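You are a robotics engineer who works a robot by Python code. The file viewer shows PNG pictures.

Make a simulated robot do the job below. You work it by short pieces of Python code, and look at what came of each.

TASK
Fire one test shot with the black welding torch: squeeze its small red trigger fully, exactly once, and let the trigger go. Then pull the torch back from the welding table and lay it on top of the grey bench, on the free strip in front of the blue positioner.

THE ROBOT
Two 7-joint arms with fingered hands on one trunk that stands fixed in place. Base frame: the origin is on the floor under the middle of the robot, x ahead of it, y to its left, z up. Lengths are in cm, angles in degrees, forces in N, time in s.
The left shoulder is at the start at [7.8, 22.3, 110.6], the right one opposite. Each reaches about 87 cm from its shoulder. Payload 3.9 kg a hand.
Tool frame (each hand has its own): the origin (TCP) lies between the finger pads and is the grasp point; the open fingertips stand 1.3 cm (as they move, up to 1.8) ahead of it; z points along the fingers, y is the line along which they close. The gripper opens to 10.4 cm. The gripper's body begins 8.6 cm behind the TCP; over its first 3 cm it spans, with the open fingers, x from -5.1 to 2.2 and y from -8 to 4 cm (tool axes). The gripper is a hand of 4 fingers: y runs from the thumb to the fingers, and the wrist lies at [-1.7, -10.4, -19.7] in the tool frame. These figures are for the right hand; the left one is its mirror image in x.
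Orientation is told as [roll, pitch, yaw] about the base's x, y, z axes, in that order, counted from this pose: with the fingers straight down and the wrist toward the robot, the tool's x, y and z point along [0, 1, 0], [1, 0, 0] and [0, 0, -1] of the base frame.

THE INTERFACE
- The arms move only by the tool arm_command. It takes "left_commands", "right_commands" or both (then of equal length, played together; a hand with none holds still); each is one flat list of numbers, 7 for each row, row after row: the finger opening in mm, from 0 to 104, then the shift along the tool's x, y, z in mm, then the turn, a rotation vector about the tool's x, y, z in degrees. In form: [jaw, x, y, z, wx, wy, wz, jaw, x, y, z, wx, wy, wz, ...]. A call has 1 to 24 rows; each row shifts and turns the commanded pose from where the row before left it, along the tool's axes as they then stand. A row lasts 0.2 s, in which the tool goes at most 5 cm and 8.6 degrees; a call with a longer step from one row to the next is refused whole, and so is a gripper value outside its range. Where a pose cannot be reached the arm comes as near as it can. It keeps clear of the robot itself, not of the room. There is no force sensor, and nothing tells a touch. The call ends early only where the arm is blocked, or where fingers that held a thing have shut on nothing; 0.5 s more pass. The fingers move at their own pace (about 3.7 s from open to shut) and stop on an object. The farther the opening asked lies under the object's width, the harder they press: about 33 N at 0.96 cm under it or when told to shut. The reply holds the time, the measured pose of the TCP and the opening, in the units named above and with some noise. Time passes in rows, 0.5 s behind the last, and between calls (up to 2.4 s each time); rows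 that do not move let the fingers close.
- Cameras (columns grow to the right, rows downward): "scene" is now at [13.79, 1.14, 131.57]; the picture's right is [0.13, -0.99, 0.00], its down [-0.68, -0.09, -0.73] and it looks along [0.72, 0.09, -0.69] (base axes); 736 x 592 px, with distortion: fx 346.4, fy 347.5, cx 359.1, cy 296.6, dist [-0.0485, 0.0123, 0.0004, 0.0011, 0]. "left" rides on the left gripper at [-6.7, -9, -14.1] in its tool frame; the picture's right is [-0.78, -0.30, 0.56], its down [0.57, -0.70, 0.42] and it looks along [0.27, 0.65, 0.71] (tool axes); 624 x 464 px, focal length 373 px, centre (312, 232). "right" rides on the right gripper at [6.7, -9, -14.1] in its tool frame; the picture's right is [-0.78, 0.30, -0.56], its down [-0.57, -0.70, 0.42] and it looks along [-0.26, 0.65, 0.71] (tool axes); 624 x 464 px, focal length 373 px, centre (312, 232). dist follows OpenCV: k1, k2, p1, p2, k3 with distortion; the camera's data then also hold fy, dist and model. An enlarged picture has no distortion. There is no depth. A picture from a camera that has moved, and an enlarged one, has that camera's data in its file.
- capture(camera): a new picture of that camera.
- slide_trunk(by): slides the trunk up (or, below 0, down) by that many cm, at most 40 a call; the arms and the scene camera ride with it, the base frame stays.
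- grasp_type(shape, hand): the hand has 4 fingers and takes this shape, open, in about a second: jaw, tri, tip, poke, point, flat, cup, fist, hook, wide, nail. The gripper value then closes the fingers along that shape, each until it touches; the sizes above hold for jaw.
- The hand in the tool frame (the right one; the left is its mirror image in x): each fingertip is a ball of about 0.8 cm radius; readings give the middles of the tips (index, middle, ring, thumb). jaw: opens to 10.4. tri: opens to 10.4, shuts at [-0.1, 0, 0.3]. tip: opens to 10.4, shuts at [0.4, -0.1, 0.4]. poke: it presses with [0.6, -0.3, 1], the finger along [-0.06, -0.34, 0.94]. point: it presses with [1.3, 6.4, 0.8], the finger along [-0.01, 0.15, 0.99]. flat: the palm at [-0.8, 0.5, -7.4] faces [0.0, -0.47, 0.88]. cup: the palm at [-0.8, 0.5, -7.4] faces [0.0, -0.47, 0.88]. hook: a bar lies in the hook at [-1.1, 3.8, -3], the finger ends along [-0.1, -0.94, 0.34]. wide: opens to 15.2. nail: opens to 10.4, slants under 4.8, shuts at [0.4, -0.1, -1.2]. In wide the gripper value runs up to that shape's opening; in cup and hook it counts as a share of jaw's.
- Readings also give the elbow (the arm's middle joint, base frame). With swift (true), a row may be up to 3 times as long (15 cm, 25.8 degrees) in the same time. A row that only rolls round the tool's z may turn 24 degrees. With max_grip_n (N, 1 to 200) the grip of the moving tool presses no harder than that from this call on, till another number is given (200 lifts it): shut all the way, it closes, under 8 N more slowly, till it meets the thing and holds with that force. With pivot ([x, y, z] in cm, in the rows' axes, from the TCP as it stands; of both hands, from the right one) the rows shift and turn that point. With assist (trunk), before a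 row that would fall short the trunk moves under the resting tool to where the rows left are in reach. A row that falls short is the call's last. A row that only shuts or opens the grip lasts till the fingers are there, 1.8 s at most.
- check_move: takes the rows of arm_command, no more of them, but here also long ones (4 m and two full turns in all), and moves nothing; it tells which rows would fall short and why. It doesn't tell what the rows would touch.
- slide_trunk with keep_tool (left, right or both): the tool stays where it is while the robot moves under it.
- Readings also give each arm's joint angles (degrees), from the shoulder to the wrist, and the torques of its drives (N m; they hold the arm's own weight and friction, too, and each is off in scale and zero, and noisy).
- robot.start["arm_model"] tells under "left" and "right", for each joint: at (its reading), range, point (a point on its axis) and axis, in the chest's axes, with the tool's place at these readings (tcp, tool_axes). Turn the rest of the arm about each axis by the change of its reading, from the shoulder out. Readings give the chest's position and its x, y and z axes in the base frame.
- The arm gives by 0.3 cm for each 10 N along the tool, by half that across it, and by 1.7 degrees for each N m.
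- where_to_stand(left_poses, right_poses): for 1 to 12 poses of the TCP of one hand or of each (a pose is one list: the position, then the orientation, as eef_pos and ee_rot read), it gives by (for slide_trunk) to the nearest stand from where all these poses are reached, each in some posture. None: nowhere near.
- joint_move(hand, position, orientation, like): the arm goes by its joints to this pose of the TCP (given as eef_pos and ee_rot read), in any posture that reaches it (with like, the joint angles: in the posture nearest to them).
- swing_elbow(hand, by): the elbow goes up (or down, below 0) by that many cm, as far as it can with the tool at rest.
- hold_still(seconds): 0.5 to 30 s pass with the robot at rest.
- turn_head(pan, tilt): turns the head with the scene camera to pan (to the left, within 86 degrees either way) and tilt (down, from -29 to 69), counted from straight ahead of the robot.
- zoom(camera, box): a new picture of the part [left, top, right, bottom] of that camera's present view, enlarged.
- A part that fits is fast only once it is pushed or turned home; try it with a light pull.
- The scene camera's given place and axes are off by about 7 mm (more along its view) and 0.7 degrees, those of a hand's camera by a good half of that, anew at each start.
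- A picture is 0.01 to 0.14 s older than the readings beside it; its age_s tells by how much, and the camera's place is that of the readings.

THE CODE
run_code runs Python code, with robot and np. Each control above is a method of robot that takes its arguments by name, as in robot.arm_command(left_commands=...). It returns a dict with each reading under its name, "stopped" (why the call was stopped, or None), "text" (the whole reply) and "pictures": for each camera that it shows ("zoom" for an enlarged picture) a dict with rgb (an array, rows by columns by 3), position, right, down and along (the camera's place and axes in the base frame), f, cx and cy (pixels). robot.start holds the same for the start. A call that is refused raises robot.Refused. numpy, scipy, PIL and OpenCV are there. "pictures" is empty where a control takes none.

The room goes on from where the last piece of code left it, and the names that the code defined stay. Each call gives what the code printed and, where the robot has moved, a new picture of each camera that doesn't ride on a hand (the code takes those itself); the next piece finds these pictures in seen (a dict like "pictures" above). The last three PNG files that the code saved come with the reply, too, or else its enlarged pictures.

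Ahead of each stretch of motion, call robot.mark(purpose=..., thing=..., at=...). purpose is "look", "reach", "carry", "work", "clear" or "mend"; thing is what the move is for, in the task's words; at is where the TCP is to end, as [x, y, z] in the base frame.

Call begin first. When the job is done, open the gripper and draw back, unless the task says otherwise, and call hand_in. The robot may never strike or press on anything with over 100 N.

Request:
begin()

```text
The code runs in /workdir/runs/start0.
time_s: 0.0
left_eef_pos: [46.61, 38.77, 120.45]
left_ee_rot: [0.0, -0.1, -0.1]
left_gripper_width: 10.33
left_shape: jaw
left_fingertips: [[-1.21, 5.9, 0.28], [1.07, 6.02, 0.4], [3.53, 6.02, 0.04], [-0.07, -6.02, 0.04]]
left_joint angles: [24.1, 96.5, 22.8, 113.1, 96.6, -97.0, 31.7]
left_joint torques: [7.09, 15.19, 5.23, -3.26, -1.52, 0.67, -0.03]
left_elbow: [12.16, 50.13, 116.6]
right_eef_pos: [42.81, -9.26, 111.8]
right_ee_rot: [0.0, 0.0, 0.0]
right_gripper_width: 10.4
right_shape: jaw
right_fingertips: [[1.13, 5.86, 0.28], [-1.09, 5.99, 0.42], [-3.48, 5.91, 0.02], [0.0, -6.06, 0.1]]
right_joint angles: [81.3, 67.3, -34.1, 120.2, -99.3, 106.0, -114.9]
right_joint torques: [11.07, 4.22, 6.7, -3.66, 0.0, -0.41, -0.03]
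right_elbow: [29.08, -42.08, 117.55]
trunk travel left (down, up): [-55.7, 38.3]
chest position: [0.06, 0.1, 110.32]
chest axes: [[1.0, 0.0, -0.0002], [0.0, 1.0, -0.0001], [0.0002, 0.0001, 1.0]]
head pan, tilt: [7.3, 43.5]
at 0 s; pictures: scene
```

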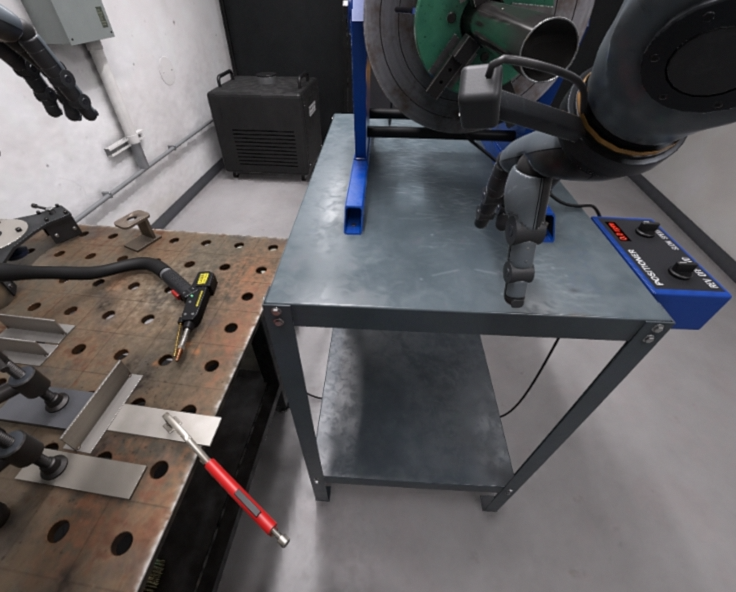

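```python
from PIL import Image
import json
def save(p,name):
    Image.fromarray(np.asarray(p['rgb']).astype(np.uint8)).save(name)
print(robot.start.keys())
print(robot.start['arm_model'])
z=robot.zoom(camera='scene',box=[120,240,260,380])
print(z['text'])
p=z['pictures']['zoom']; print({k:v for k,v in p.items() if k!='rgb'}, p['rgb'].shape)
save(p,'z0.png'); z0=p
l=robot.capture(camera='left'); l0=l['pictures']['left']; save(l0,'l0.png')
r=robot.capture(camera='right'); r0=r['pictures']['right']; save(r0,'r0.png')
print({k:v for k,v in l0.items() if k!='rgb'})
s0=robot.start['pictures']['scene']
print({k:v for k,v in s0.items() if k!='rgb'})
```

```text
dict_keys(['stopped', 'text', 'time_s', 'left_eef_pos', 'left_ee_rot', 'left_gripper_width', 'left_shape', 'left_fingertips', 'left_joint angles', 'left_joint torques', 'left_elbow', 'right_eef_pos', 'right_ee_rot', 'right_gripper_width', 'right_shape', 'right_fingertips', 'right_joint angles', 'right_joint torques', 'right_elbow', 'trunk travel left (down, up)', 'chest position', 'chest axes', 'head pan, tilt', 'pictures', 'arm_model'])
{'left': {'at': [24.12, 96.47, 22.81, 113.09, 96.56, -97.03, 31.66], 'range': [[-66.0, 170.0], [-23.0, 147.0], [-147.0, 147.0], [2.0, 144.0], [-164.0, 164.0], [-115.0, 115.0], [-172.0, 172.0]], 'point': [[6.98, 15.35, 0.01], [7.82, 22.24, 0.18], [8.48, 30.82, 1.29], [12.06, 50.4, 6.02], [19.62, 47.26, 13.81], [36.13, 40.41, 29.8], [39.44, 40.42, 25.41]], 'axis': [[0.0, -0.9553, -0.2956], [0.9126, -0.1208, 0.3906], [-0.076, -0.9888, -0.1283], [0.7241, 0.0337, -0.6889], [-0.6008, 0.5214, -0.606], [-0.4192, -0.8509, -0.3165], [-0.602, -0.0004, 0.7985]], 'slides': [False, False, False, False, False, False, False], 'tcp': [46.58, 38.75, 10.15], 'tool_axes': [[0.0001, 1.0, 0.0007], [1.0, -0.0001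, 0.0002], [0.0002, 0.0007, -1.0]]}, 'right': {'at': [81.35, 67.35, -34.07, 120.19, -99.3, 105.97, -114.86], 'range': [[-66.0, 170.0], [-23.0, 147.0], [-147.0, 147.0], [2.0, 144.0], [-164.0, 164.0], [-115.0, 115.0], [-172.0, 172.0]], 'point': [[6.98, -15.36, 0.01], [9.01, -21.8, 1.67], [14.51, -28.41, 2.84], [28.97, -42.15, 7.41], [33.13, -33.75, 13.73], [32.3, -10.95, 21.11], [35.61, -10.94, 16.72]], 'axis': [[0.0, -0.9554, 0.2954], [-0.1503, -0.2921, -0.9445], [0.6334, -0.762, 0.1349], [-0.5447, -0.3151, 0.7772], [0.1567, 0.8722, 0.4634], [-0.725, 0.4202, -0.5457], [0.6017, 0.0008, -0.7987]], 'slides': [False, False, False, False, False, False, False], 'tcp': [42.74, -9.25, 1.45], 'tool_axes': [[-0.0006, 1.0, 0.0006], [1.0, 0.0006, -0.0001], [-0.0001, 0.0006, -1.0]]}}
4.12 times; it has an f, cx and cy of its own
{'position': array([ 13.79,   1.14, 131.57]), 'right': array([ 1.275e-01, -9.918e-01,  1.000e-04]), 'down': array([-0.6828, -0.0878, -0.7253]), 'along': array([ 0.7194,  0.0925, -0.6884]), 'f': 1425.8, 'cx': 1077.8, 'cy': 238.2, 'age_s': 0.046} (589, 736, 3)
{'position': array([ 37.59,  32.03, 134.45]), 'right': array([-0.2958, -0.7754, -0.5579]), 'down': array([-0.701 ,  0.573 , -0.4247]), 'along': array([ 0.649 ,  0.2654, -0.713 ]), 'f': 372.6, 'cx': 312.0, 'cy': 232.0, 'age_s': 0.017}
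{'position': array([ 13.79,   1.14, 131.57]), 'right': array([ 1.275e-01, -9.918e-01,  1.000e-04]), 'down': array([-0.6828, -0.0878, -0.7253]), 'along': array([ 0.7194,  0.0925, -0.6884]), 'f': 346.4, 'cx': 359.1, 'cy': 296.6, 'fy': 347.5, 'dist': array([-0.0485,  0.0123,  0.0004,  0.0011,  0.    ]), 'model': 'radial', 'age_s': 0.046}
at 0 s; pictures: z0.png, l0.png, r0.png
```

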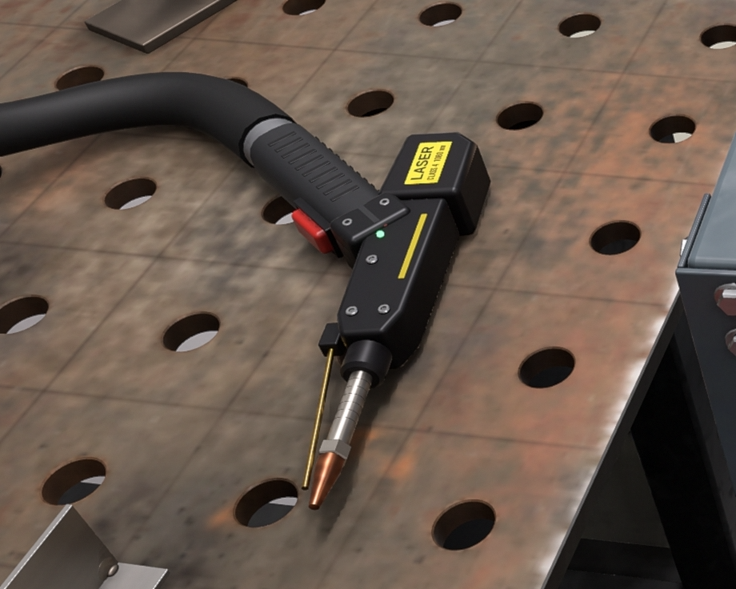

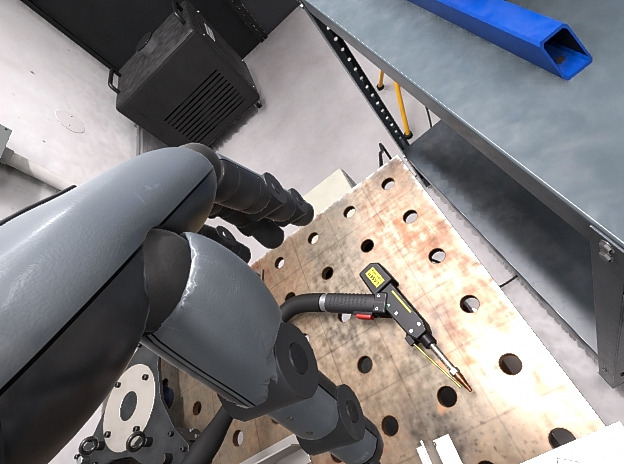

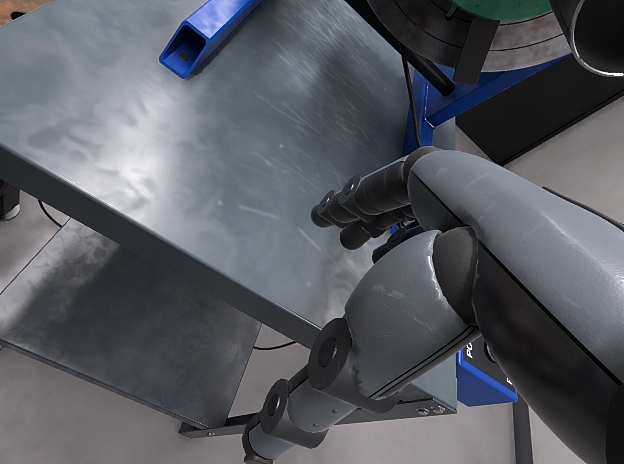

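```python
z=robot.zoom(camera='left',box=[290,240,490,400]); zl=z['pictures']['zoom']; save(zl,'zl.png'); print({k:v for k,v in zl.items() if k!='rgb'},zl['rgb'].shape)
z=robot.zoom(camera='scene',box=[0,170,300,420]); zs=z['pictures']['zoom']; save(zs,'zs.png'); print({k:v for k,v in zs.items() if k!='rgb'},zs['rgb'].shape)
z=robot.zoom(camera='left',box=[320,270,420,345]); zl2=z['pictures']['zoom']; save(zl2,'zl2.png'); print({k:v for k,v in zl2.items() if k!='rgb'},zl2['rgb'].shape)
```

```text
{'position': array([ 37.59,  32.03, 134.45]), 'right': array([-0.2958, -0.7754, -0.5579]), 'down': array([-0.701 ,  0.573 , -0.4247]), 'along': array([ 0.649 ,  0.2654, -0.713 ]), 'f': 1080.5, 'cx': 85.8, 'cy': -23.2, 'age_s': 0.017} (464, 624, 3)
{'position': array([ 13.79,   1.14, 131.57]), 'right': array([ 1.275e-01, -9.918e-01,  1.000e-04]), 'down': array([-0.6828, -0.0878, -0.7253]), 'along': array([ 0.7194,  0.0925, -0.6884]), 'f': 781.4, 'cx': 859.6, 'cy': 298.5, 'age_s': 0.046} (589, 736, 3)
{'position': array([ 37.59,  32.03, 134.45]), 'right': array([-0.2958, -0.7754, -0.5579]), 'down': array([-0.701 ,  0.573 , -0.4247]), 'along': array([ 0.649 ,  0.2654, -0.713 ]), 'f': 2305.1, 'cx': -46.8, 'cy': -235.1, 'age_s': 0.017} (464, 624, 3)
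at 0 s; pictures: zl.png, zs.png, zl2.png
```

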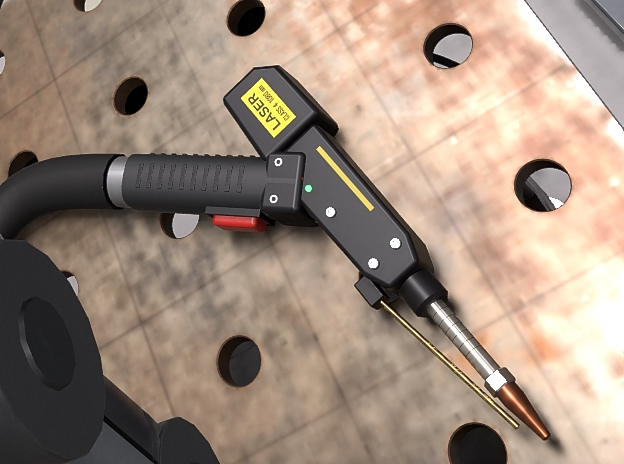

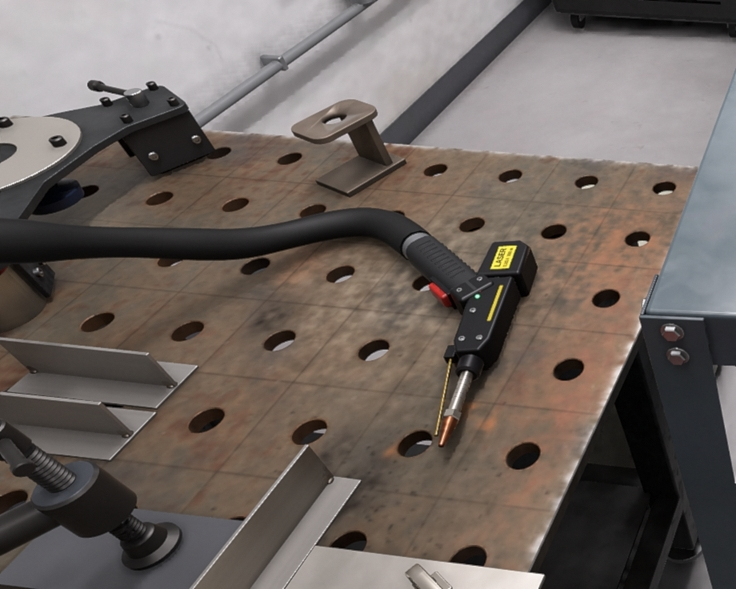

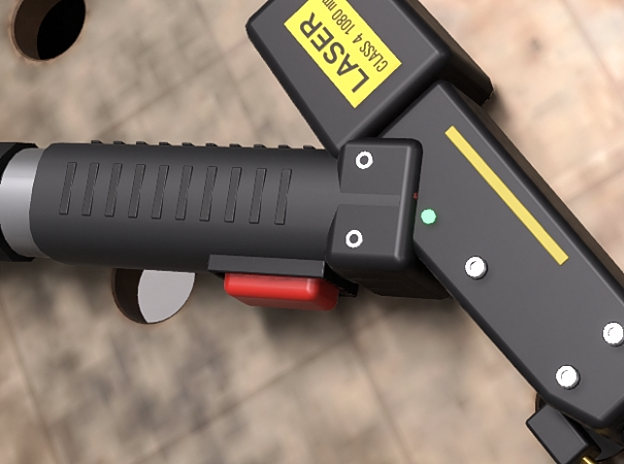

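```python
import cv2
def ray(p,u,v):
    fy=p.get('fy',p['f'])
    if 'dist' in p and p['dist'] is not None:
        K=np.array([[p['f'],0,p['cx']],[0,fy,p['cy']],[0,0,1.]])
        x,y=cv2.undistortPoints(np.array([[[u,v]]],float),K,np.array(p['dist'],float))[0,0]
    else:
        x=(u-p['cx'])/p['f']; y=(v-p['cy'])/fy
    d=np.array(p['along'])+x*np.array(p['right'])+y*np.array(p['down'])
    return np.array(p['position'],float), d/np.linalg.norm(d)
def tri(*rs):
    A=np.zeros((3,3));b=np.zeros(3)
    for o,d in rs:
        M=np.eye(3)-np.outer(d,d);A+=M;b+=M@o
    X=np.linalg.solve(A,b)
    e=[np.linalg.norm((np.eye(3)-np.outer(d,d))@(X-o)) for o,d in rs]
    return X,max(e)
def onz(p,u,v,z):
    o,d=ray(p,u,v); return o+d*(z-o[2])/d[2]
def proj(p,X):
    X=np.asarray(X,float)-p['position']
    x=X@p['right']/(X@p['along']); y=X@p['down']/(X@p['along'])
    if 'dist' in p:
        k1,k2,p1,p2,k3=p['dist']; r2=x*x+y*y; s=1+k1*r2+k2*r2*r2
        x,y=x*s+2*p1*x*y+p2*(r2+2*x*x), y*s+p1*(r2+2*y*y)+2*p2*x*y
    return np.stack([p['cx']+p['f']*x, p['cy']+p.get('fy',p['f'])*y],-1)
np.set_printoptions(precision=2,suppress=True)
pairs={'led':((380,234),(308.5,188.5)),'sA':((385,202),(278,162)),'sB':((347,222),(273.5,199)),'s1':((371.5,259),(330.5,212)),'s2':((351.5,311),(373.5,263)),'s3':((384,309),(395.5,243.5)),'tip':((314,507),(548,438)),'wire':((305,488),(517,426)),
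'ystart':((424,214),(319,148)),'yend':((402,278),(372,209)),
'h1':((546,367),(542,185)),'h2':((615,237),(448,45)),'h3':((191,331),(239,361)),'h4':((519,115),(246,17)),'h5':((370,103),(131,96))}
P={}
for k,(a,b) in pairs.items():
    X,e=tri(ray(z0,*a),ray(zl,*b)); P[k]=X; print(k,X,round(e,2))
```

```text
led [64.86 45.53 78.72] 0.33
sA [67.2  46.38 78.87] 0.33
sB [65.35 47.59 78.92] 0.34
s1 [62.98 45.04 78.72] 0.34
s2 [59.35 44.3  78.6 ] 0.34
s3 [59.68 42.75 78.58] 0.31
tip [48.71 41.28 76.8 ] 0.3
wire [49.76 42.3  76.72] 0.33
ystart [66.61 43.86 78.79] 0.31
yend [62.01 42.96 78.5 ] 0.3
h1 [59.7  34.99 75.2 ] 0.3
h2 [69.49 34.85 75.45] 0.31
h3 [59.72 54.8  75.26] 0.39
h4 [79.09 44.6  75.81] 0.34
h5 [79.06 54.38 75.84] 0.39
at 0 s; pictures: none, as the robot has not moved
```

```python
z=robot.zoom(camera='scene',box=[250,150,470,345]); zb=z['pictures']['zoom']; save(zb,'zb.png'); print({k:v for k,v in zb.items() if k!='rgb'})
z=robot.zoom(camera='left',box=[424,0,624,280]); zlb=z['pictures']['zoom']; save(zlb,'zlb.png'); print({k:v for k,v in zlb.items() if k!='rgb'})
z=robot.zoom(camera='right',box=[0,0,300,240]); zrb=z['pictures']['zoom']; save(zrb,'zrb.png'); print({k:v for k,v in zrb.items() if k!='rgb'})
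```

```text
{'position': array([ 13.79,   1.14, 131.57]), 'right': array([ 0.13, -0.99,  0.  ]), 'down': array([-0.68, -0.09, -0.73]), 'along': array([ 0.72,  0.09, -0.69]), 'f': 1036.6, 'cx': 365.7, 'cy': 443.4, 'age_s': 0.046}
{'position': array([ 37.59,  32.03, 134.45]), 'right': array([-0.3 , -0.78, -0.56]), 'down': array([-0.7 ,  0.57, -0.42]), 'along': array([ 0.65,  0.27, -0.71]), 'f': 617.4, 'cx': 107.0, 'cy': 384.5, 'age_s': 0.017}
{'position': array([ 33.76,  -2.59, 125.9 ]), 'right': array([ 0.3 , -0.78,  0.56]), 'down': array([-0.7 , -0.57, -0.42]), 'along': array([ 0.65, -0.26, -0.71]), 'f': 720.3, 'cx': 603.2, 'cy': 448.5, 'age_s': 0.036}
at 0 s; pictures: zb.png, zlb.png, zrb.png
```

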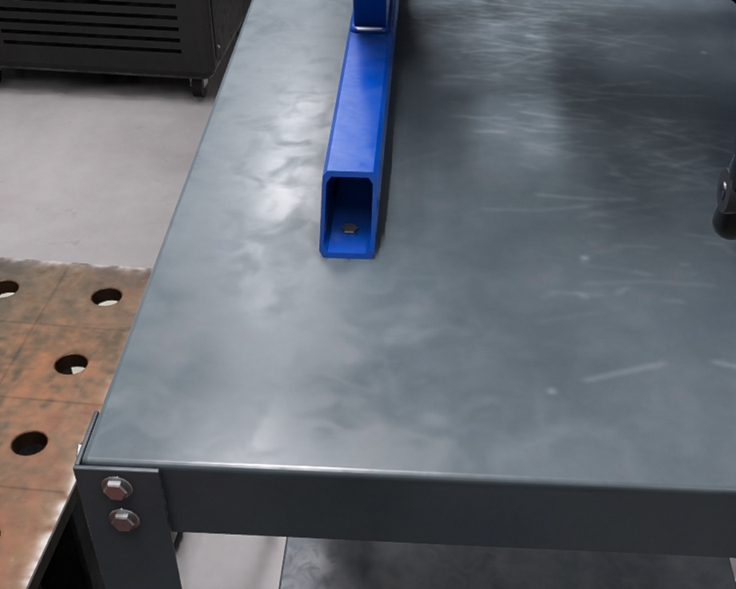

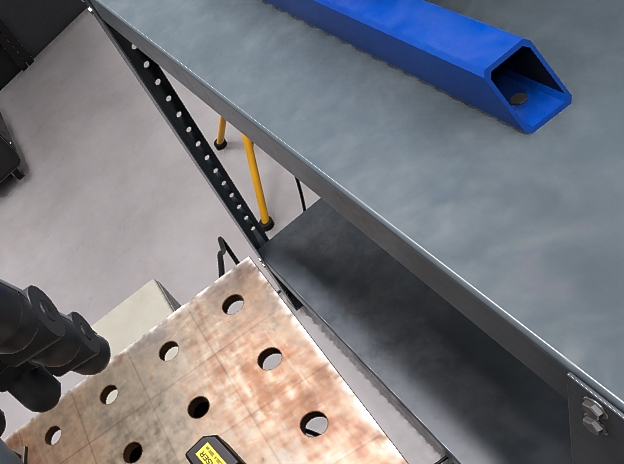

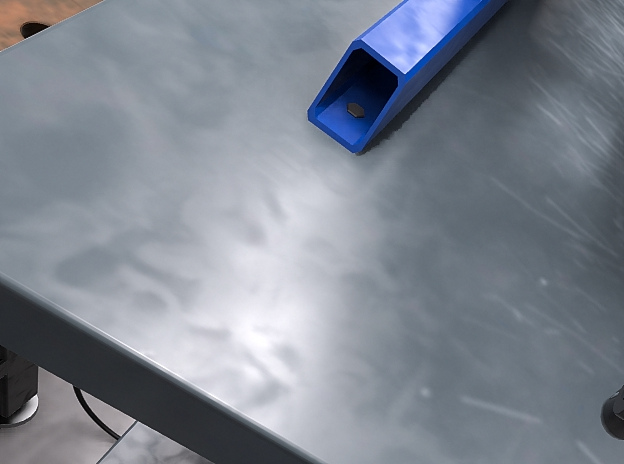

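```python
print('bolt',tri(ray(zb,349,229),ray(zlb,518,99),ray(zrb,355,110)))
print('footL',tri(ray(zb,321,256),ray(zlb,528,133),ray(zrb,307,117)))
print('footR',tri(ray(zb,375,258),ray(zlb,571,100),ray(zrb,357,153)))
print('dot1',tri(ray(zb,551,391),ray(zrb,425,393)))
print('dot2',tri(ray(zb,585,259),ray(zrb,543,282)))
for n,uv in {'cornerL':(266,303),'cornerR':(672,321),'farL':(334,114),'footR2':(548,241),'ctl':(594,218),'ctl2':(660,290)}.items():
    print(n,onz(s0,*uv,91.0))
robot.mark(purpose='look',thing='hose of the black welding torch',at=[46.6,38.8,120.5])
r=robot.turn_head(pan=48,tilt=42); print(r['text'])
```

```text
bolt (array([71.71,  9.41, 95.3 ]), np.float64(0.2697414374126943))
footL (array([68.97, 10.82, 94.91]), np.float64(0.27972111234414376))
footR (array([69.21,  7.53, 94.87]), np.float64(0.14153639559747622))
dot1 (array([57.85, -3.55, 94.56]), np.float64(0.13122541941750235))
dot2 (array([70.31, -5.6 , 95.1 ]), np.float64(0.11415938609103853))
cornerL [52.66 21.87 91.  ]
cornerR [ 57.01 -44.72  91.  ]
farL [158.07  29.69  91.  ]
footR2 [ 77.83 -30.23  91.  ]
ctl [ 89.03 -43.56  91.  ]
ctl2 [ 64.78 -46.54  91.  ]
time_s: 1.5
left_eef_pos: [46.61, 38.77, 120.45]
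left_ee_rot: [0.0, -0.1, -0.1]
left_gripper_width: 10.33
left_shape: jaw
left_fingertips: [[-1.21, 5.9, 0.28], [1.07, 6.02, 0.4], [3.53, 6.02, 0.04], [-0.07, -6.02, 0.04]]
left_joint angles: [24.1, 96.5, 22.8, 113.1, 96.6, -97.0, 31.7]
left_joint torques: [7.07, 15.12, 5.19, -3.22, -1.53, 0.66, -0.04]
left_elbow: [12.16, 50.13, 116.6]
right_eef_pos: [42.81, -9.26, 111.8]
right_ee_rot: [0.0, 0.0, 0.0]
right_gripper_width: 10.4
right_shape: jaw
right_fingertips: [[1.13, 5.86, 0.28], [-1.09, 5.99, 0.42], [-3.48, 5.91, 0.02], [0.0, -6.06, 0.1]]
right_joint angles: [81.3, 67.3, -34.1, 120.2, -99.3, 106.0, -114.9]
right_joint torques: [11.05, 4.05, 6.93, -3.84, 0.02, -0.41, 0.0]
right_elbow: [29.08, -42.08, 117.55]
trunk travel left (down, up): [-55.7, 38.3]
chest position: [0.05, 0.1, 110.32]
chest axes: [[1.0, 0.0, -0.0001], [0.0, 1.0, -0.0001], [0.0001, 0.0001, 1.0]]
head pan, tilt: [48.0, 42.1]
at 1 s; pictures: scene
```

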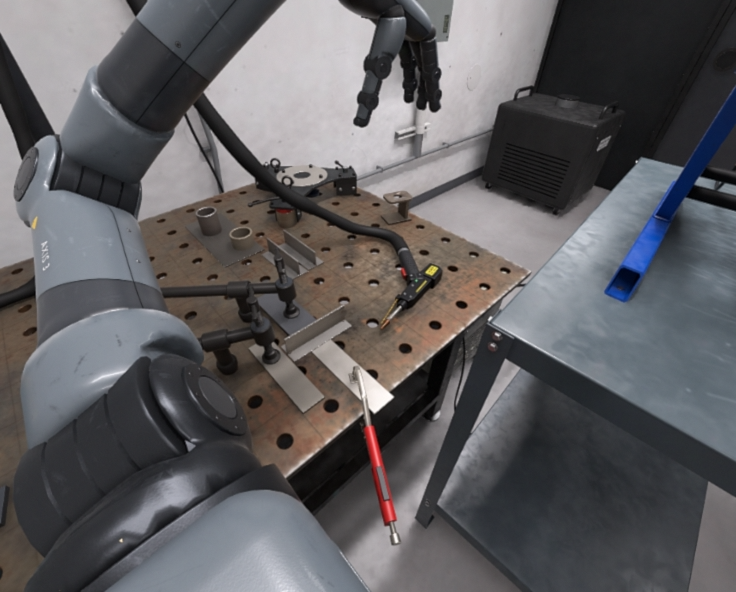

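```python
s1=seen['scene']; print({k:v for k,v in s1.items() if k!='rgb'})
z=robot.zoom(camera='scene',box=[0,0,370,296]); za=z['pictures']['zoom']; save(za,'za.png')
z=robot.zoom(camera='scene',box=[350,230,474,340]); z1=z['pictures']['zoom']; save(z1,'z1.png'); print({k:v for k,v in z1.items() if k!='rgb'})
z=robot.zoom(camera='scene',box=[230,160,540,420]); z1b=z['pictures']['zoom']; save(z1b,'z1b.png')
```

```text
{'position': array([ 11.02,   6.67, 131.79]), 'right': array([ 0.74, -0.67,  0.  ]), 'down': array([-0.45, -0.5 , -0.74]), 'along': array([ 0.5 ,  0.55, -0.67]), 'f': 346.4, 'cx': 359.1, 'cy': 296.6, 'fy': 347.5, 'dist': array([-0.05,  0.01,  0.  ,  0.  ,  0.  ]), 'model': 'radial', 'age_s': 0.016}
{'position': array([ 11.02,   6.67, 131.79]), 'right': array([ 0.74, -0.67,  0.  ]), 'down': array([-0.45, -0.5 , -0.74]), 'along': array([ 0.5 ,  0.55, -0.67]), 'f': 1848.8, 'cx': 83.8, 'cy': 356.7, 'age_s': 0.016}
at 1 s; pictures: za.png, z1.png, z1b.png
```

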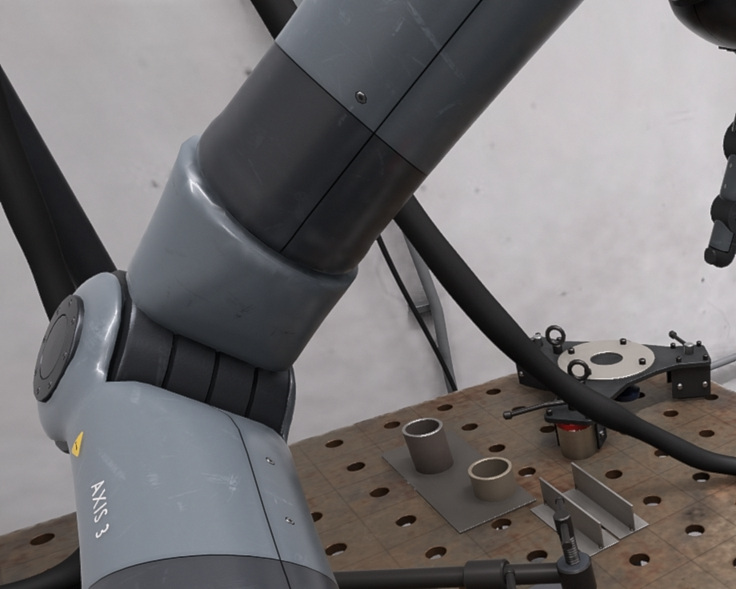

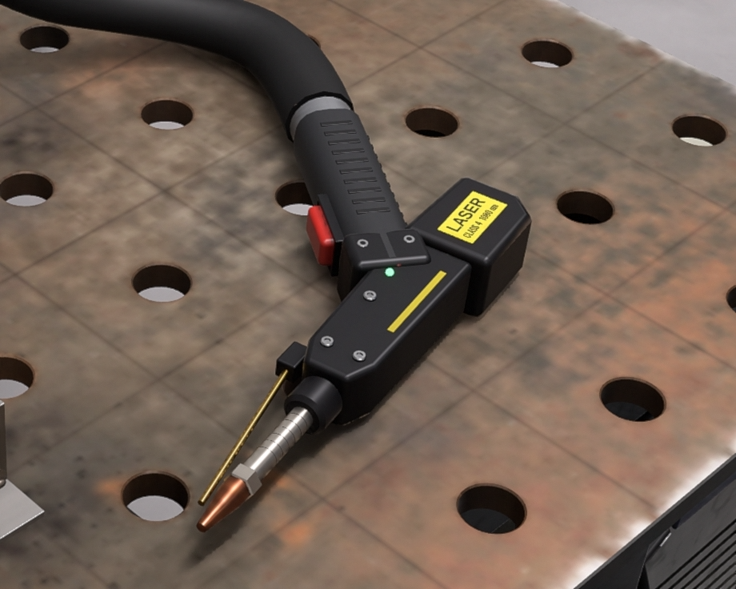

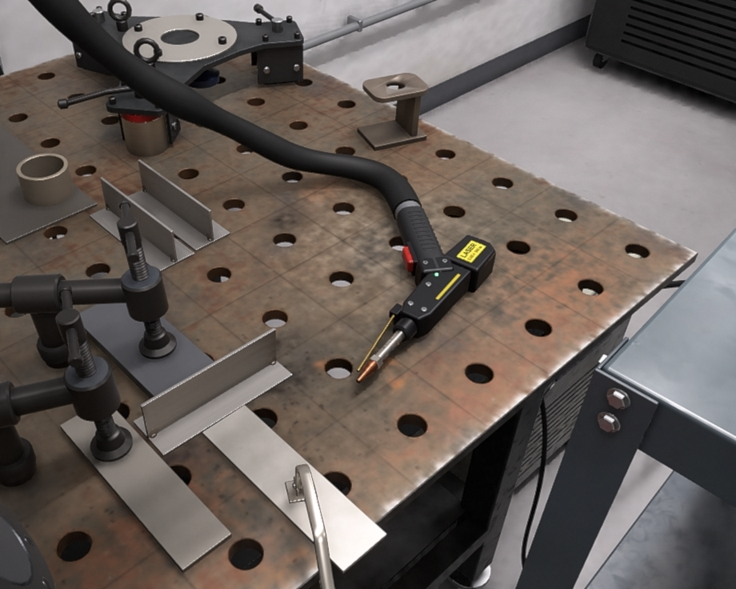

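```python
from scipy.spatial.transform import Rotation as Rot
from scipy.optimize import least_squares
for p in (s0,z0,zs,zb,s1,z1,z1b,za): p['cam']='scene'
for p in (l0,zl,zl2,zlb): p['cam']='left'
for p in (r0,zrb): p['cam']='right'
holes=[(z0,[(546,367),(615,237),(672,129),(519,115),(579,26),(370,103),(440,14),(191,331),(130,193),(74,481),(266,502),(463,525)]),
(zl,[(542,185),(448,45),(246,17),(131,96),(239,361)]),
(zlb,[(314,424),(270,359),(233,305),(169,351),(198,407),(109,395),(53,436)]),
(z1,[(491,508),(632,399),(156,496),(161,283),(167,114),(432,122),(585,207),(547,53),(699,130),(26,188),(44,39)]),
(z1b,[(637,251),(590,287),(566,215),(502,183),(445,154),(246,554),(74,547),(218,275),(233,205),(412,425),(479,373)])]
obs={k:[(z0,a),(zl,b)] for k,(a,b) in pairs.items() if k[0]!='h'}
for k,uv in {'led':(389.5,271.5),'sA':(409,239),'sB':(362.5,243),'s1':(370,296),'s2':(327,341),'s3':(359.5,355),'tip':(200,528),'wire':(201,502)}.items(): obs[k].append((z1,uv))
obs['bolt']=[(zb,(349,229)),(zlb,(518,99)),(zrb,(355,110))]
obs['dot1']=[(zb,(551,391)),(zrb,(425,393))]
obs['dot2']=[(zb,(585,259)),(zrb,(543,282))]
CORR={c:np.zeros(6) for c in ('scene','left','right')}
def cor(p,C=None):
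    c=(C or CORR)[p['cam']]
    R=np.array([p['right'],p['down'],p['along']]).T
    R2=R@Rot.from_rotvec(np.radians(c[3:])).as_matrix()
    q=dict(p); q['position']=p['position']+R@c[:3]; q['right'],q['down'],q['along']=R2.T
    return q
def BA(extra=None):
    global CORR,P,G
    H=[]
    for p,L in holes:
        for uv in L:
            X=onz(cor(p),*uv,75.2); H.append((p,uv,round(X[0]/10)-6,round((X[1]-5)/10)-4))
    names=list(obs); X0=[tri(*[ray(cor(p),*uv) for p,uv in obs[k]])[0] for k in names]
    x0=np.r_[np.zeros(18),60,45,75,0,10,np.ravel(X0)]
    def res(x):
        C={'scene':x[:6],'left':x[6:12],'right':x[12:18]}; g=x[18:23]; Xs=x[23:].reshape(-1,3)
        r=list(x[:6]/[.4,.4,.7,.4,.4,.4])+list(x[6:12]/[.25,.25,.4,.25,.25,.25])+list(x[12:18]/[.25,.25,.4,.25,.25,.25])+[(g[4]-10)/0.02]
        c,s=np.cos(np.radians(g[3])),np.sin(np.radians(g[3])); cache={}
        def Q(p):
            if id(p) not in cache: cache[id(p)]=cor(p,C)
            return cache[id(p)]
        for p,uv,i,j in H:
            X=g[:3]+g[4]*np.array([c*i-s*j,s*i+c*j,0]); r+=list((proj(Q(p),X)-uv)/(1+p['f']/1500))
        for k,X in zip(names,Xs):
            for p,uv in obs[k]: r+=list((proj(Q(p),X)-uv)/(1+p['f']/1500))
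        r.append((Xs[names.index('dot1')][2]-Xs[names.index('dot2')][2])/0.05)
        return np.array(r)
    S=least_squares(res,x0); x=S.x
    CORR={'scene':x[:6],'left':x[6:12],'right':x[12:18]}; G=x[18:23]; P=dict(zip(names,x[23:].reshape(-1,3)))
    print('rms',np.sqrt(np.mean(S.fun**2)),'max',abs(S.fun).max()); print(CORR,G)
    for k in P: print(k,P[k])
BA()
```

```text
rms 0.22041202085363795 max 0.8104262550549868
{'scene': array([ 0.12, -0.08,  0.41, -0.02,  0.25,  0.09]), 'left': array([ 0.07, -0.03, -0.  , -0.14, -0.09, -0.12]), 'right': array([ 0.04,  0.01, -0.08, -0.01,  0.05,  0.03])} [60.11 44.84 74.68 -0.14 10.  ]
led [65.38 45.54 78.11]
sA [67.78 46.42 78.19]
sB [65.9  47.64 78.26]
s1 [63.48 45.05 78.08]
s2 [59.76 44.25 78.09]
s3 [60.08 42.68 78.1 ]
tip [48.96 41.13 76.5 ]
wire [50.02 42.15 76.44]
ystart [67.18 43.89 78.1 ]
yend [62.47 42.94 77.91]
bolt [72.02  9.27 95.07]
dot1 [57.54 -3.7  94.95]
dot2 [70.55 -5.82 94.95]
at 1 s; pictures: none, as the robot has not moved
```

```python
def ortho(p,z,xr,yr,s=25,grid=2):
    q=cor(p)
    xs=np.arange(xr[1],xr[0],-1/s); ys=np.arange(yr[1],yr[0],-1/s)
    XX,YY=np.meshgrid(xs,ys,indexing='ij')
    uv=proj(q,np.stack([XX,YY,np.full_like(XX,z)],-1)).astype(np.float32)
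    im=cv2.remap(np.asarray(p['rgb']).astype(np.uint8),uv[...,0],uv[...,1],cv2.INTER_CUBIC)
    im=(255*(im/255.)**0.7).astype(np.uint8)
    ov=im.copy()
    for x in np.arange(np.ceil(xr[0]/grid)*grid,xr[1],grid):
        v=int(round((xr[1]-x)*s)); cv2.line(ov,(0,v),(im.shape[1],v),(0,255,255),1); 
    for y in np.arange(np.ceil(yr[0]/grid)*grid,yr[1],grid):
        u=int(round((yr[1]-y)*s)); cv2.line(ov,(u,0),(u,im.shape[0]),(0,255,255),1)
    im=cv2.addWeighted(im,.75,ov,.25,0)
    for x in np.arange(np.ceil(xr[0]/grid)*grid,xr[1],grid):
        cv2.putText(im,'%g'%x,(2,int((xr[1]-x)*s)-2),0,.4,(0,0,255),1)
    for y in np.arange(np.ceil(yr[0]/grid)*grid,yr[1],grid):
        cv2.putText(im,'%g'%y,(int((yr[1]-y)*s)+2,12),0,.4,(0,0,255),1)
    return im
Image.fromarray(ortho(zl,76.45,(46,80),(36,64),25)).save('o1.png')
Image.fromarray(ortho(zl2,76.45,(60,78),(40,58),45,1)).save('o2.png')
z=robot.zoom(camera='scene',box=[385,243,445,293]); z1c=z['pictures']['zoom']; z1c['cam']='scene'; save(z1c,'z1c.png')
```

```text
at 1 s; pictures: o1.png, o2.png, z1c.png
```

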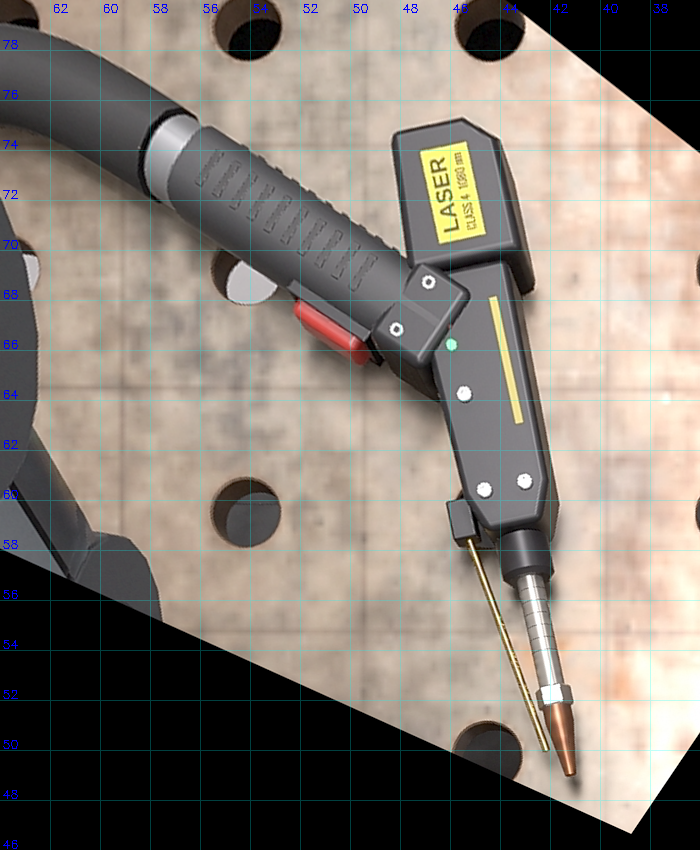

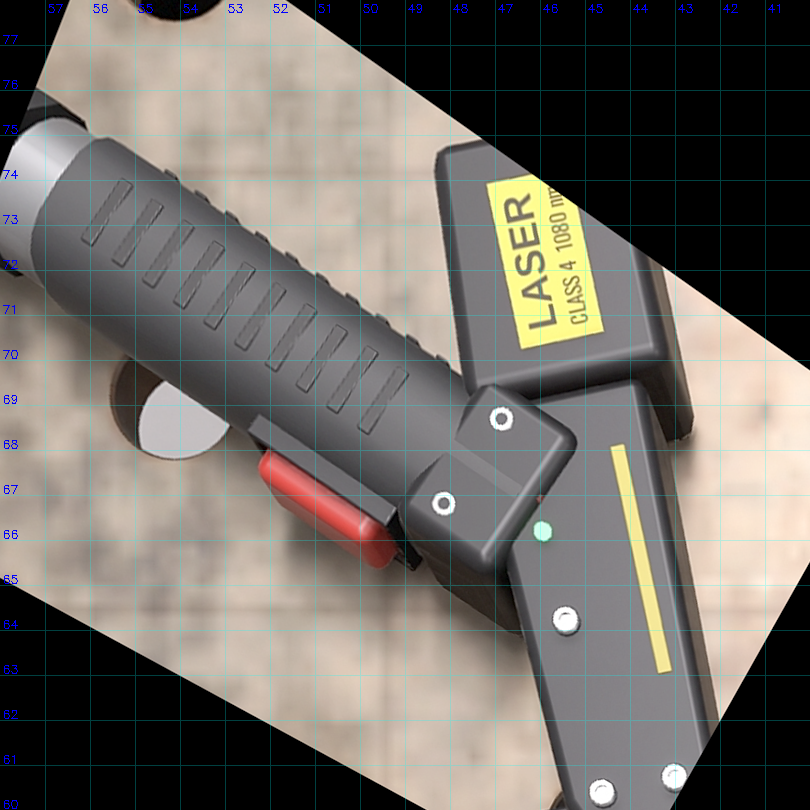

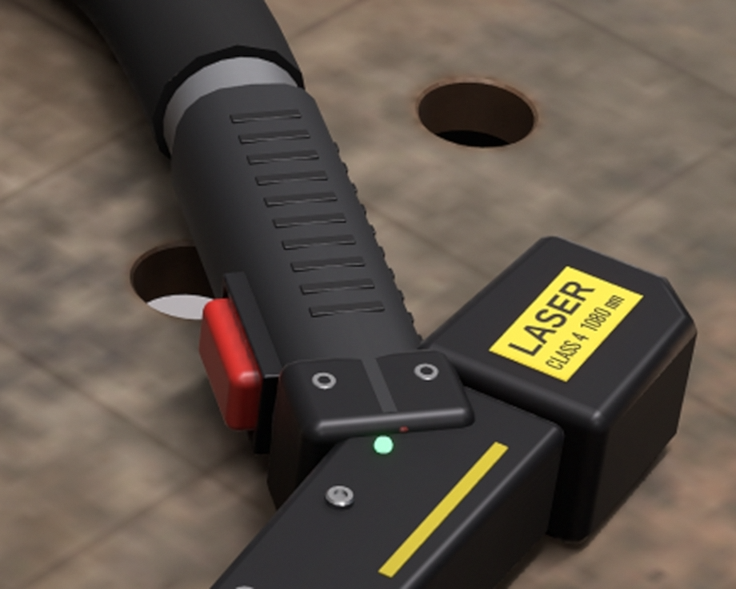

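```python
Image.fromarray(ortho(zl,78.15,(56,78),(38,58),40,1)).save('o3.png')
# hose: intersect curves
c1=np.array([(402,245),(385,234),(355,229),(320,212),(280,190),(250,163),(220,128),(200,100),(135,5)],float)
t=np.linspace(0,len(c1)-1,400); C1=np.c_[np.interp(t,range(len(c1)),c1[:,0]),np.interp(t,range(len(c1)),c1[:,1])]
for p,uv in [(l0,(290,307)),(l0,(217,425)),(l0,(200,458)),(s0,(2,272)),(s0,(60,272))]:
    b=min((tri(ray(cor(p),*uv),ray(cor(s1),*c)) for c in C1),key=lambda a:a[1]); print('hose',b)
# trigger corners
for k,(a,b) in {'top-hose end':((212,299),(227,277)),'top-head end':((247,374),(322,284)),'bottom-head':((237,429),(333,308))}.items():
    print(k,tri(ray(cor(z1c),*a),ray(cor(zl2),*b)))
for n,uv in {'cornerL':(266,303),'cornerR':(672,321),'farL':(334,114),'footL':(345,234),'footL2':(362,234),'footR2':(548,241)}.items():
    print(n,onz(cor(s0),*uv,94.95))
print(robot.where_to_stand(left_poses=[[68.6,51.0,77.3,0,0,-10],[63.5,44.2,77,0,0,-79],[60,0,97.5,0,0,-22],[60,30,105,0,0,-55]])['text'])
z=robot.zoom(camera='scene',box=[320,0,480,135]); save(z['pictures']['zoom'],'hand.png')
```

```text
hose (array([78.3 , 65.28, 74.91]), np.float64(0.01388882878064291))
hose (array([59.04, 77.52, 87.12]), np.float64(0.013148649867936037))
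hose (array([54.12, 77.31, 91.51]), np.float64(0.03159926319151476))
hose (array([51.06, 68.45, 94.48]), np.float64(0.0013060544883145286))
hose (array([69.33, 83.15, 78.08]), np.float64(0.009924143670377705))
top-hose end (array([67.38, 51.84, 77.26]), np.float64(0.1228721186771515))
top-head end (array([65.46, 49.2 , 77.75]), np.float64(0.0761544253958198))
bottom-head (array([65.74, 49.71, 75.78]), np.float64(0.06779679110737924))
cornerL [49.06 19.43 94.95]
cornerR [ 52.83 -40.39  94.95]
farL [143.47  26.02  94.95]
footL [68.82 10.48 94.95]
footL2 [69.23  7.3  94.95]
footR2 [ 71.56 -27.42  94.95]
by: None
at 1 s; pictures: scene, o3.png, hand.png
```

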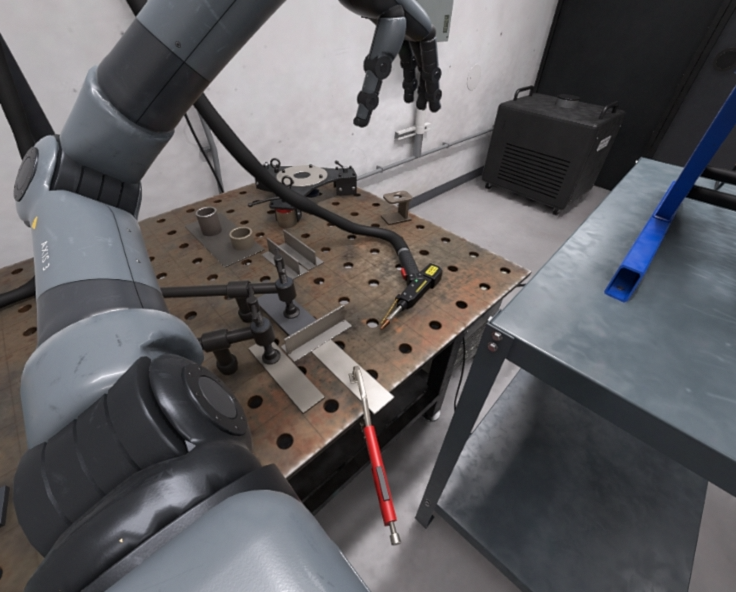

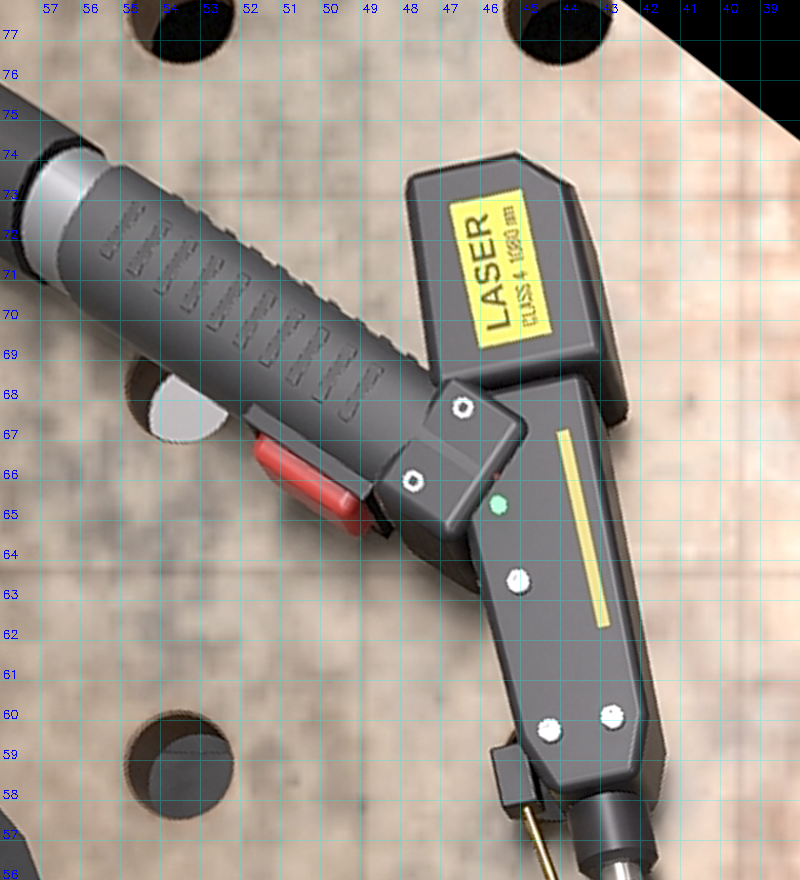

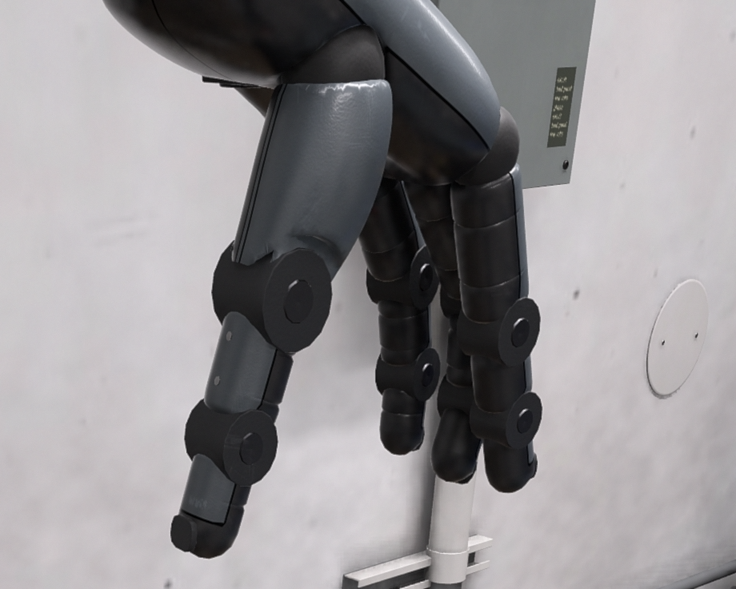

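```python
AM=robot.start['arm_model']['left']
B0=np.array([[0,1,0],[1,0,0],[0,0,-1.]]).T
def rpy2R(r): return Rot.from_euler('xyz',r,degrees=True).as_matrix()@B0
def R2rpy(R): return Rot.from_matrix(R@B0.T).as_euler('xyz',degrees=True)
AX=np.array(AM['axis']);AX/=np.linalg.norm(AX,axis=1)[:,None];PT=np.array(AM['point']);Q0=np.array(AM['at']);RNG=np.array(AM['range'])
def fk(q,cz=110.32):
    R=np.eye(3);t=np.array([0.05,0.1,cz]);pts=[]
    Rs=Rot.from_rotvec(AX*np.radians(np.array(q)-Q0)[:,None]).as_matrix()
    for i in range(7):
        pts.append(R@PT[i]+t)
        t=t+R@(PT[i]-Rs[i]@PT[i]);R=R@Rs[i]
    return R@np.array(AM['tcp'])+t,R@np.array(AM['tool_axes']).T,np.array(pts)
def ik(p,R,q0,cz=110.32,w=0.002):
    def f(q):
        a,b,_=fk(q,cz); return np.r_[a-p,np.degrees(Rot.from_matrix(b@R.T).as_rotvec())*0.5,w*(q-q0)]
    S=least_squares(f,np.clip(q0,RNG[:,0]+2.1,RNG[:,1]-2.1),bounds=(RNG[:,0]+2,RNG[:,1]-2))
    return S.x,np.linalg.norm(S.fun[:6])
for pose in [[68.6,51.0,77.3,0,0,-10],[63.5,44.2,77,0,0,-79],[60,30,105,0,0,-55],[60,0,97.5,0,0,-22],[58,0,97.5,0,0,-40]]:
    print(pose,robot.where_to_stand(left_poses=[pose])['text'])
    for cz in (120,110.3,103,97):
        q,e=ik(np.array(pose[:3]),rpy2R(pose[3:]),Q0,cz); print('  ',cz,q.round(0),round(e,2),fk(q,cz)[2][3],fk(q,cz)[2][5])
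```

```text
[68.6, 51.0, 77.3, 0, 0, -10] by: -10.0
   120 [ 46.  42. -23.  30.  74. -46. -36.] 0.01 [ 29.5   37.88 108.01] [58.6  54.46 96.96]
   110.3 [ 38.  53. -20.  56.  68. -56. -19.] 0.0 [25.48 42.62 99.07] [58.61 54.46 96.96]
   103 [ 40.  58. -18.  62.  69. -63. -14.] 0.0 [25.02 44.14 94.1 ] [58.61 54.46 96.95]
   97 [ 44.  61. -17.  64.  70. -69. -12.] 0.0 [25.38 44.73 90.33] [58.61 54.46 96.95]
[63.5, 44.2, 77, 0, 0, -79] by: None
   120 [  54.   41.  -28.   21.   91.  -81. -104.] 2.84 [ 32.03  36.04 110.48] [60.28 52.96 97.79]
   110.3 [ 61.  44. -27.  21.  90. -91. -99.] 0.58 [ 33.09  36.68 104.76] [62.55 54.4  96.83]
   103 [ 58.  48. -15.  35.  83. -99. -88.] 0.01 [31.64 38.93 97.66] [63.15 54.76 96.66]
   97 [  60.   51.  -14.   40.   85. -104.  -83.] 0.01 [31.36 39.83 93.33] [63.15 54.76 96.66]
[60, 30, 105, 0, 0, -55] by: 10.0
   120 [ 36.  61. -11.  98.  88. -84. -26.] 0.0 [ 23.21  45.56 111.5 ] [ 55.38  39.51 124.66]
   110.3 [ 48.  62.  -9.  94.  92. -94. -22.] 0.0 [ 26.1   44.77 105.69] [ 55.38  39.51 124.65]
   103 [  60.   61.   -9.   88.   92. -102.  -20.] 0.0 [ 28.61  43.28 101.98] [ 55.38  39.51 124.65]
   97 [  71.   59.  -11.   80.   91. -108.  -19.] 0.0 [30.58 41.38 99.63] [ 55.38  39.51 124.65]
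[60, 0, 97.5, 0, 0, -22] by: 0.0
   120 [ 49.  32. -48. 106.  35. -80.  45.] 0.0 [ 31.49  32.43 106.02] [ 50.94   5.47 117.15]
   110.3 [ 60.  35. -44. 108.  46. -88.  46.] 0.0 [ 34.29  32.29 101.72] [ 50.94   5.47 117.15]
   103 [ 69.  36. -41. 106.  54. -94.  46.] 0.0 [35.89 31.49 98.87] [ 50.94   5.47 117.15]
   97 [ 77.  36. -38. 101.  59. -97.  45.] 0.0 [36.78 30.38 96.69] [ 50.94   5.47 117.15]
[58, 0, 97.5, 0, 0, -40] by: 0.0
   120 [ 47.  36. -45. 110.  46. -75.  26.] 0.0 [ 30.53  34.19 105.89] [ 51.07   8.   117.15]
   110.3 [ 58.  38. -40. 111.  56. -83.  29.] 0.0 [ 33.38  33.98 101.31] [ 51.07   8.   117.15]
   103 [ 66.  38. -37. 108.  64. -89.  29.] 0.0 [35.13 33.09 98.25] [ 51.07   8.   117.15]
   97 [ 74.  38. -34. 104.  69. -93.  29.] 0.0 [36.21 31.9  95.93] [ 51.07   8.   117.15]
at 1 s; pictures: scene
```

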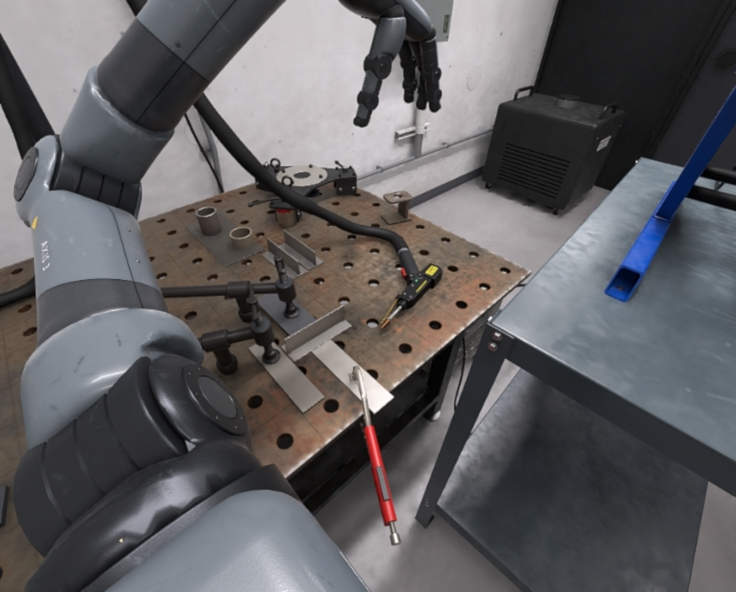

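```python
cmdP=np.array(robot.start['left_eef_pos'],float); cmdR=rpy2R([0,0,0])
def rows_from(poses,p=None,R=None):
    p=cmdP if p is None else p; R=cmdR if R is None else R; out=[]
    for j,p2,R2 in poses:
        out+=[float(j)]+list(map(float,R.T@(np.array(p2)-p)*10))+list(map(float,np.degrees(Rot.from_matrix(R.T@R2).as_rotvec()))); p,R=np.array(p2,float),R2
    return out
def lean(yaw,a,b):
    # a: top of the hand toward tool -x ; b: top toward tool +y
    return rpy2R([0,0,yaw])@Rot.from_euler('xy',[b,a],degrees=True).as_matrix()
for a,b in [(0,0),(4,8),(6,10),(8,10)]:
    R=lean(-78.5,a,b); pg=np.array([63.4,44.1,77.1])
    print(a,b,R2rpy(R),'up',-R[:,2])
    for cz in (110.3,103):
        q,e=ik(pg,R,Q0,cz); print('  ',cz,q.round(0),round(e,2),fk(q,cz)[2][3],fk(q,cz)[2][5])
    print(robot.check_move(left_commands=rows_from([(60,[68.6,51,85],lean(-10,0,0)),(60,[68.6,51,77.3],lean(-10,0,0)),(60,[68.6,51,83],lean(-10,0,0)),(60,pg+[0,0,6],R),(60,pg,R),(60,pg+[0,0,5],R),(60,[58,40,103],lean(-50,a,b)),(60,[58,0,103],lean(-25,a,b)),(60,[58,0,97],lean(-25,a,b))]))['text'])
for base,top in [((158,345),(124,205)),((112,442),(70,312))]:
    b=onz(cor(z1b),*base,75.8); o,d=ray(cor(z1b),*top); t=np.linalg.norm(b[:2]-o[:2])/np.linalg.norm(d[:2]); print('clamp',b,o+t*d)
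```

```text
0 0 [  0.    0.  -78.5] up [-0. -0.  1.]
   110.3 [ 61.  44. -26.  21.  89. -91. -98.] 0.39 [ 33.07  36.7  104.74] [62.55 54.42 96.87]
   103 [ 56.  49. -15.  38.  84. -99. -87.] 0.01 [31.18 39.35 97.18] [62.96 54.66 96.76]
left hand would fall short: row 5 (row 5: the arm is stretched; short by 1.8 cm and 0.0 degrees; another posture of the arm reaches the last pose; with assist the robot looks for a place from which the rows are in reach)
left fingertips at the last pose, as now bent (base frame): [[62.8, -3.6, 96.8], [63.9, -1.5, 96.7], [64.9, 0.6, 97.1], [52.5, 2.5, 97.0]]
4 8 [  4.04   7.98 -77.94] up [-0.04 -0.15  0.99]
   110.3 [ 46.  48. -20.  49.  81. -87. -85.] 0.01 [ 28.79  40.19 100.41] [62.09 51.59 98.09]
   103 [ 48.  53. -18.  56.  83. -94. -79.] 0.0 [28.36 41.7  95.14] [62.1  51.59 98.08]
every row is in reach
left fingertips at the last pose, as now bent (base frame): [[62.8, -3.5, 95.9], [63.8, -1.4, 95.9], [64.9, 0.7, 96.5], [52.6, 2.5, 97.8]]
6 10 [  6.09   9.94 -77.44] up [-0.07 -0.19  0.98]
   110.3 [ 43.  50. -20.  55.  81. -85. -83.] 0.0 [27.59 41.12 99.82] [61.5  50.72 98.33]
   103 [ 46.  54. -18.  61.  83. -92. -77.] 0.0 [27.39 42.45 94.73] [61.5  50.72 98.33]
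every row is in reach
left fingertips at the last pose, as now bent (base frame): [[62.8, -3.4, 95.6], [63.8, -1.4, 95.7], [64.9, 0.7, 96.4], [52.6, 2.4, 98.0]]
8 10 [  8.12   9.9  -77.09] up [-0.1  -0.2   0.98]
   110.3 [ 41.  51. -20.  59.  81. -83. -82.] 0.0 [26.63 41.79 99.38] [60.77 50.57 98.3 ]
   103 [ 43.  55. -17.  65.  83. -90. -77.] 0.0 [26.53 43.04 94.36] [60.77 50.57 98.3 ]
every row is in reach
left fingertips at the last pose, as now bent (base frame): [[62.8, -3.3, 95.6], [63.8, -1.3, 95.8], [64.9, 0.8, 96.5], [52.6, 2.4, 98.0]]
clamp [37.87 58.85 75.8 ] [37.22 59.17 93.14]
clamp [27.75 51.21 75.8 ] [27.28 51.38 91.85]
at 1 s; pictures: scene
```

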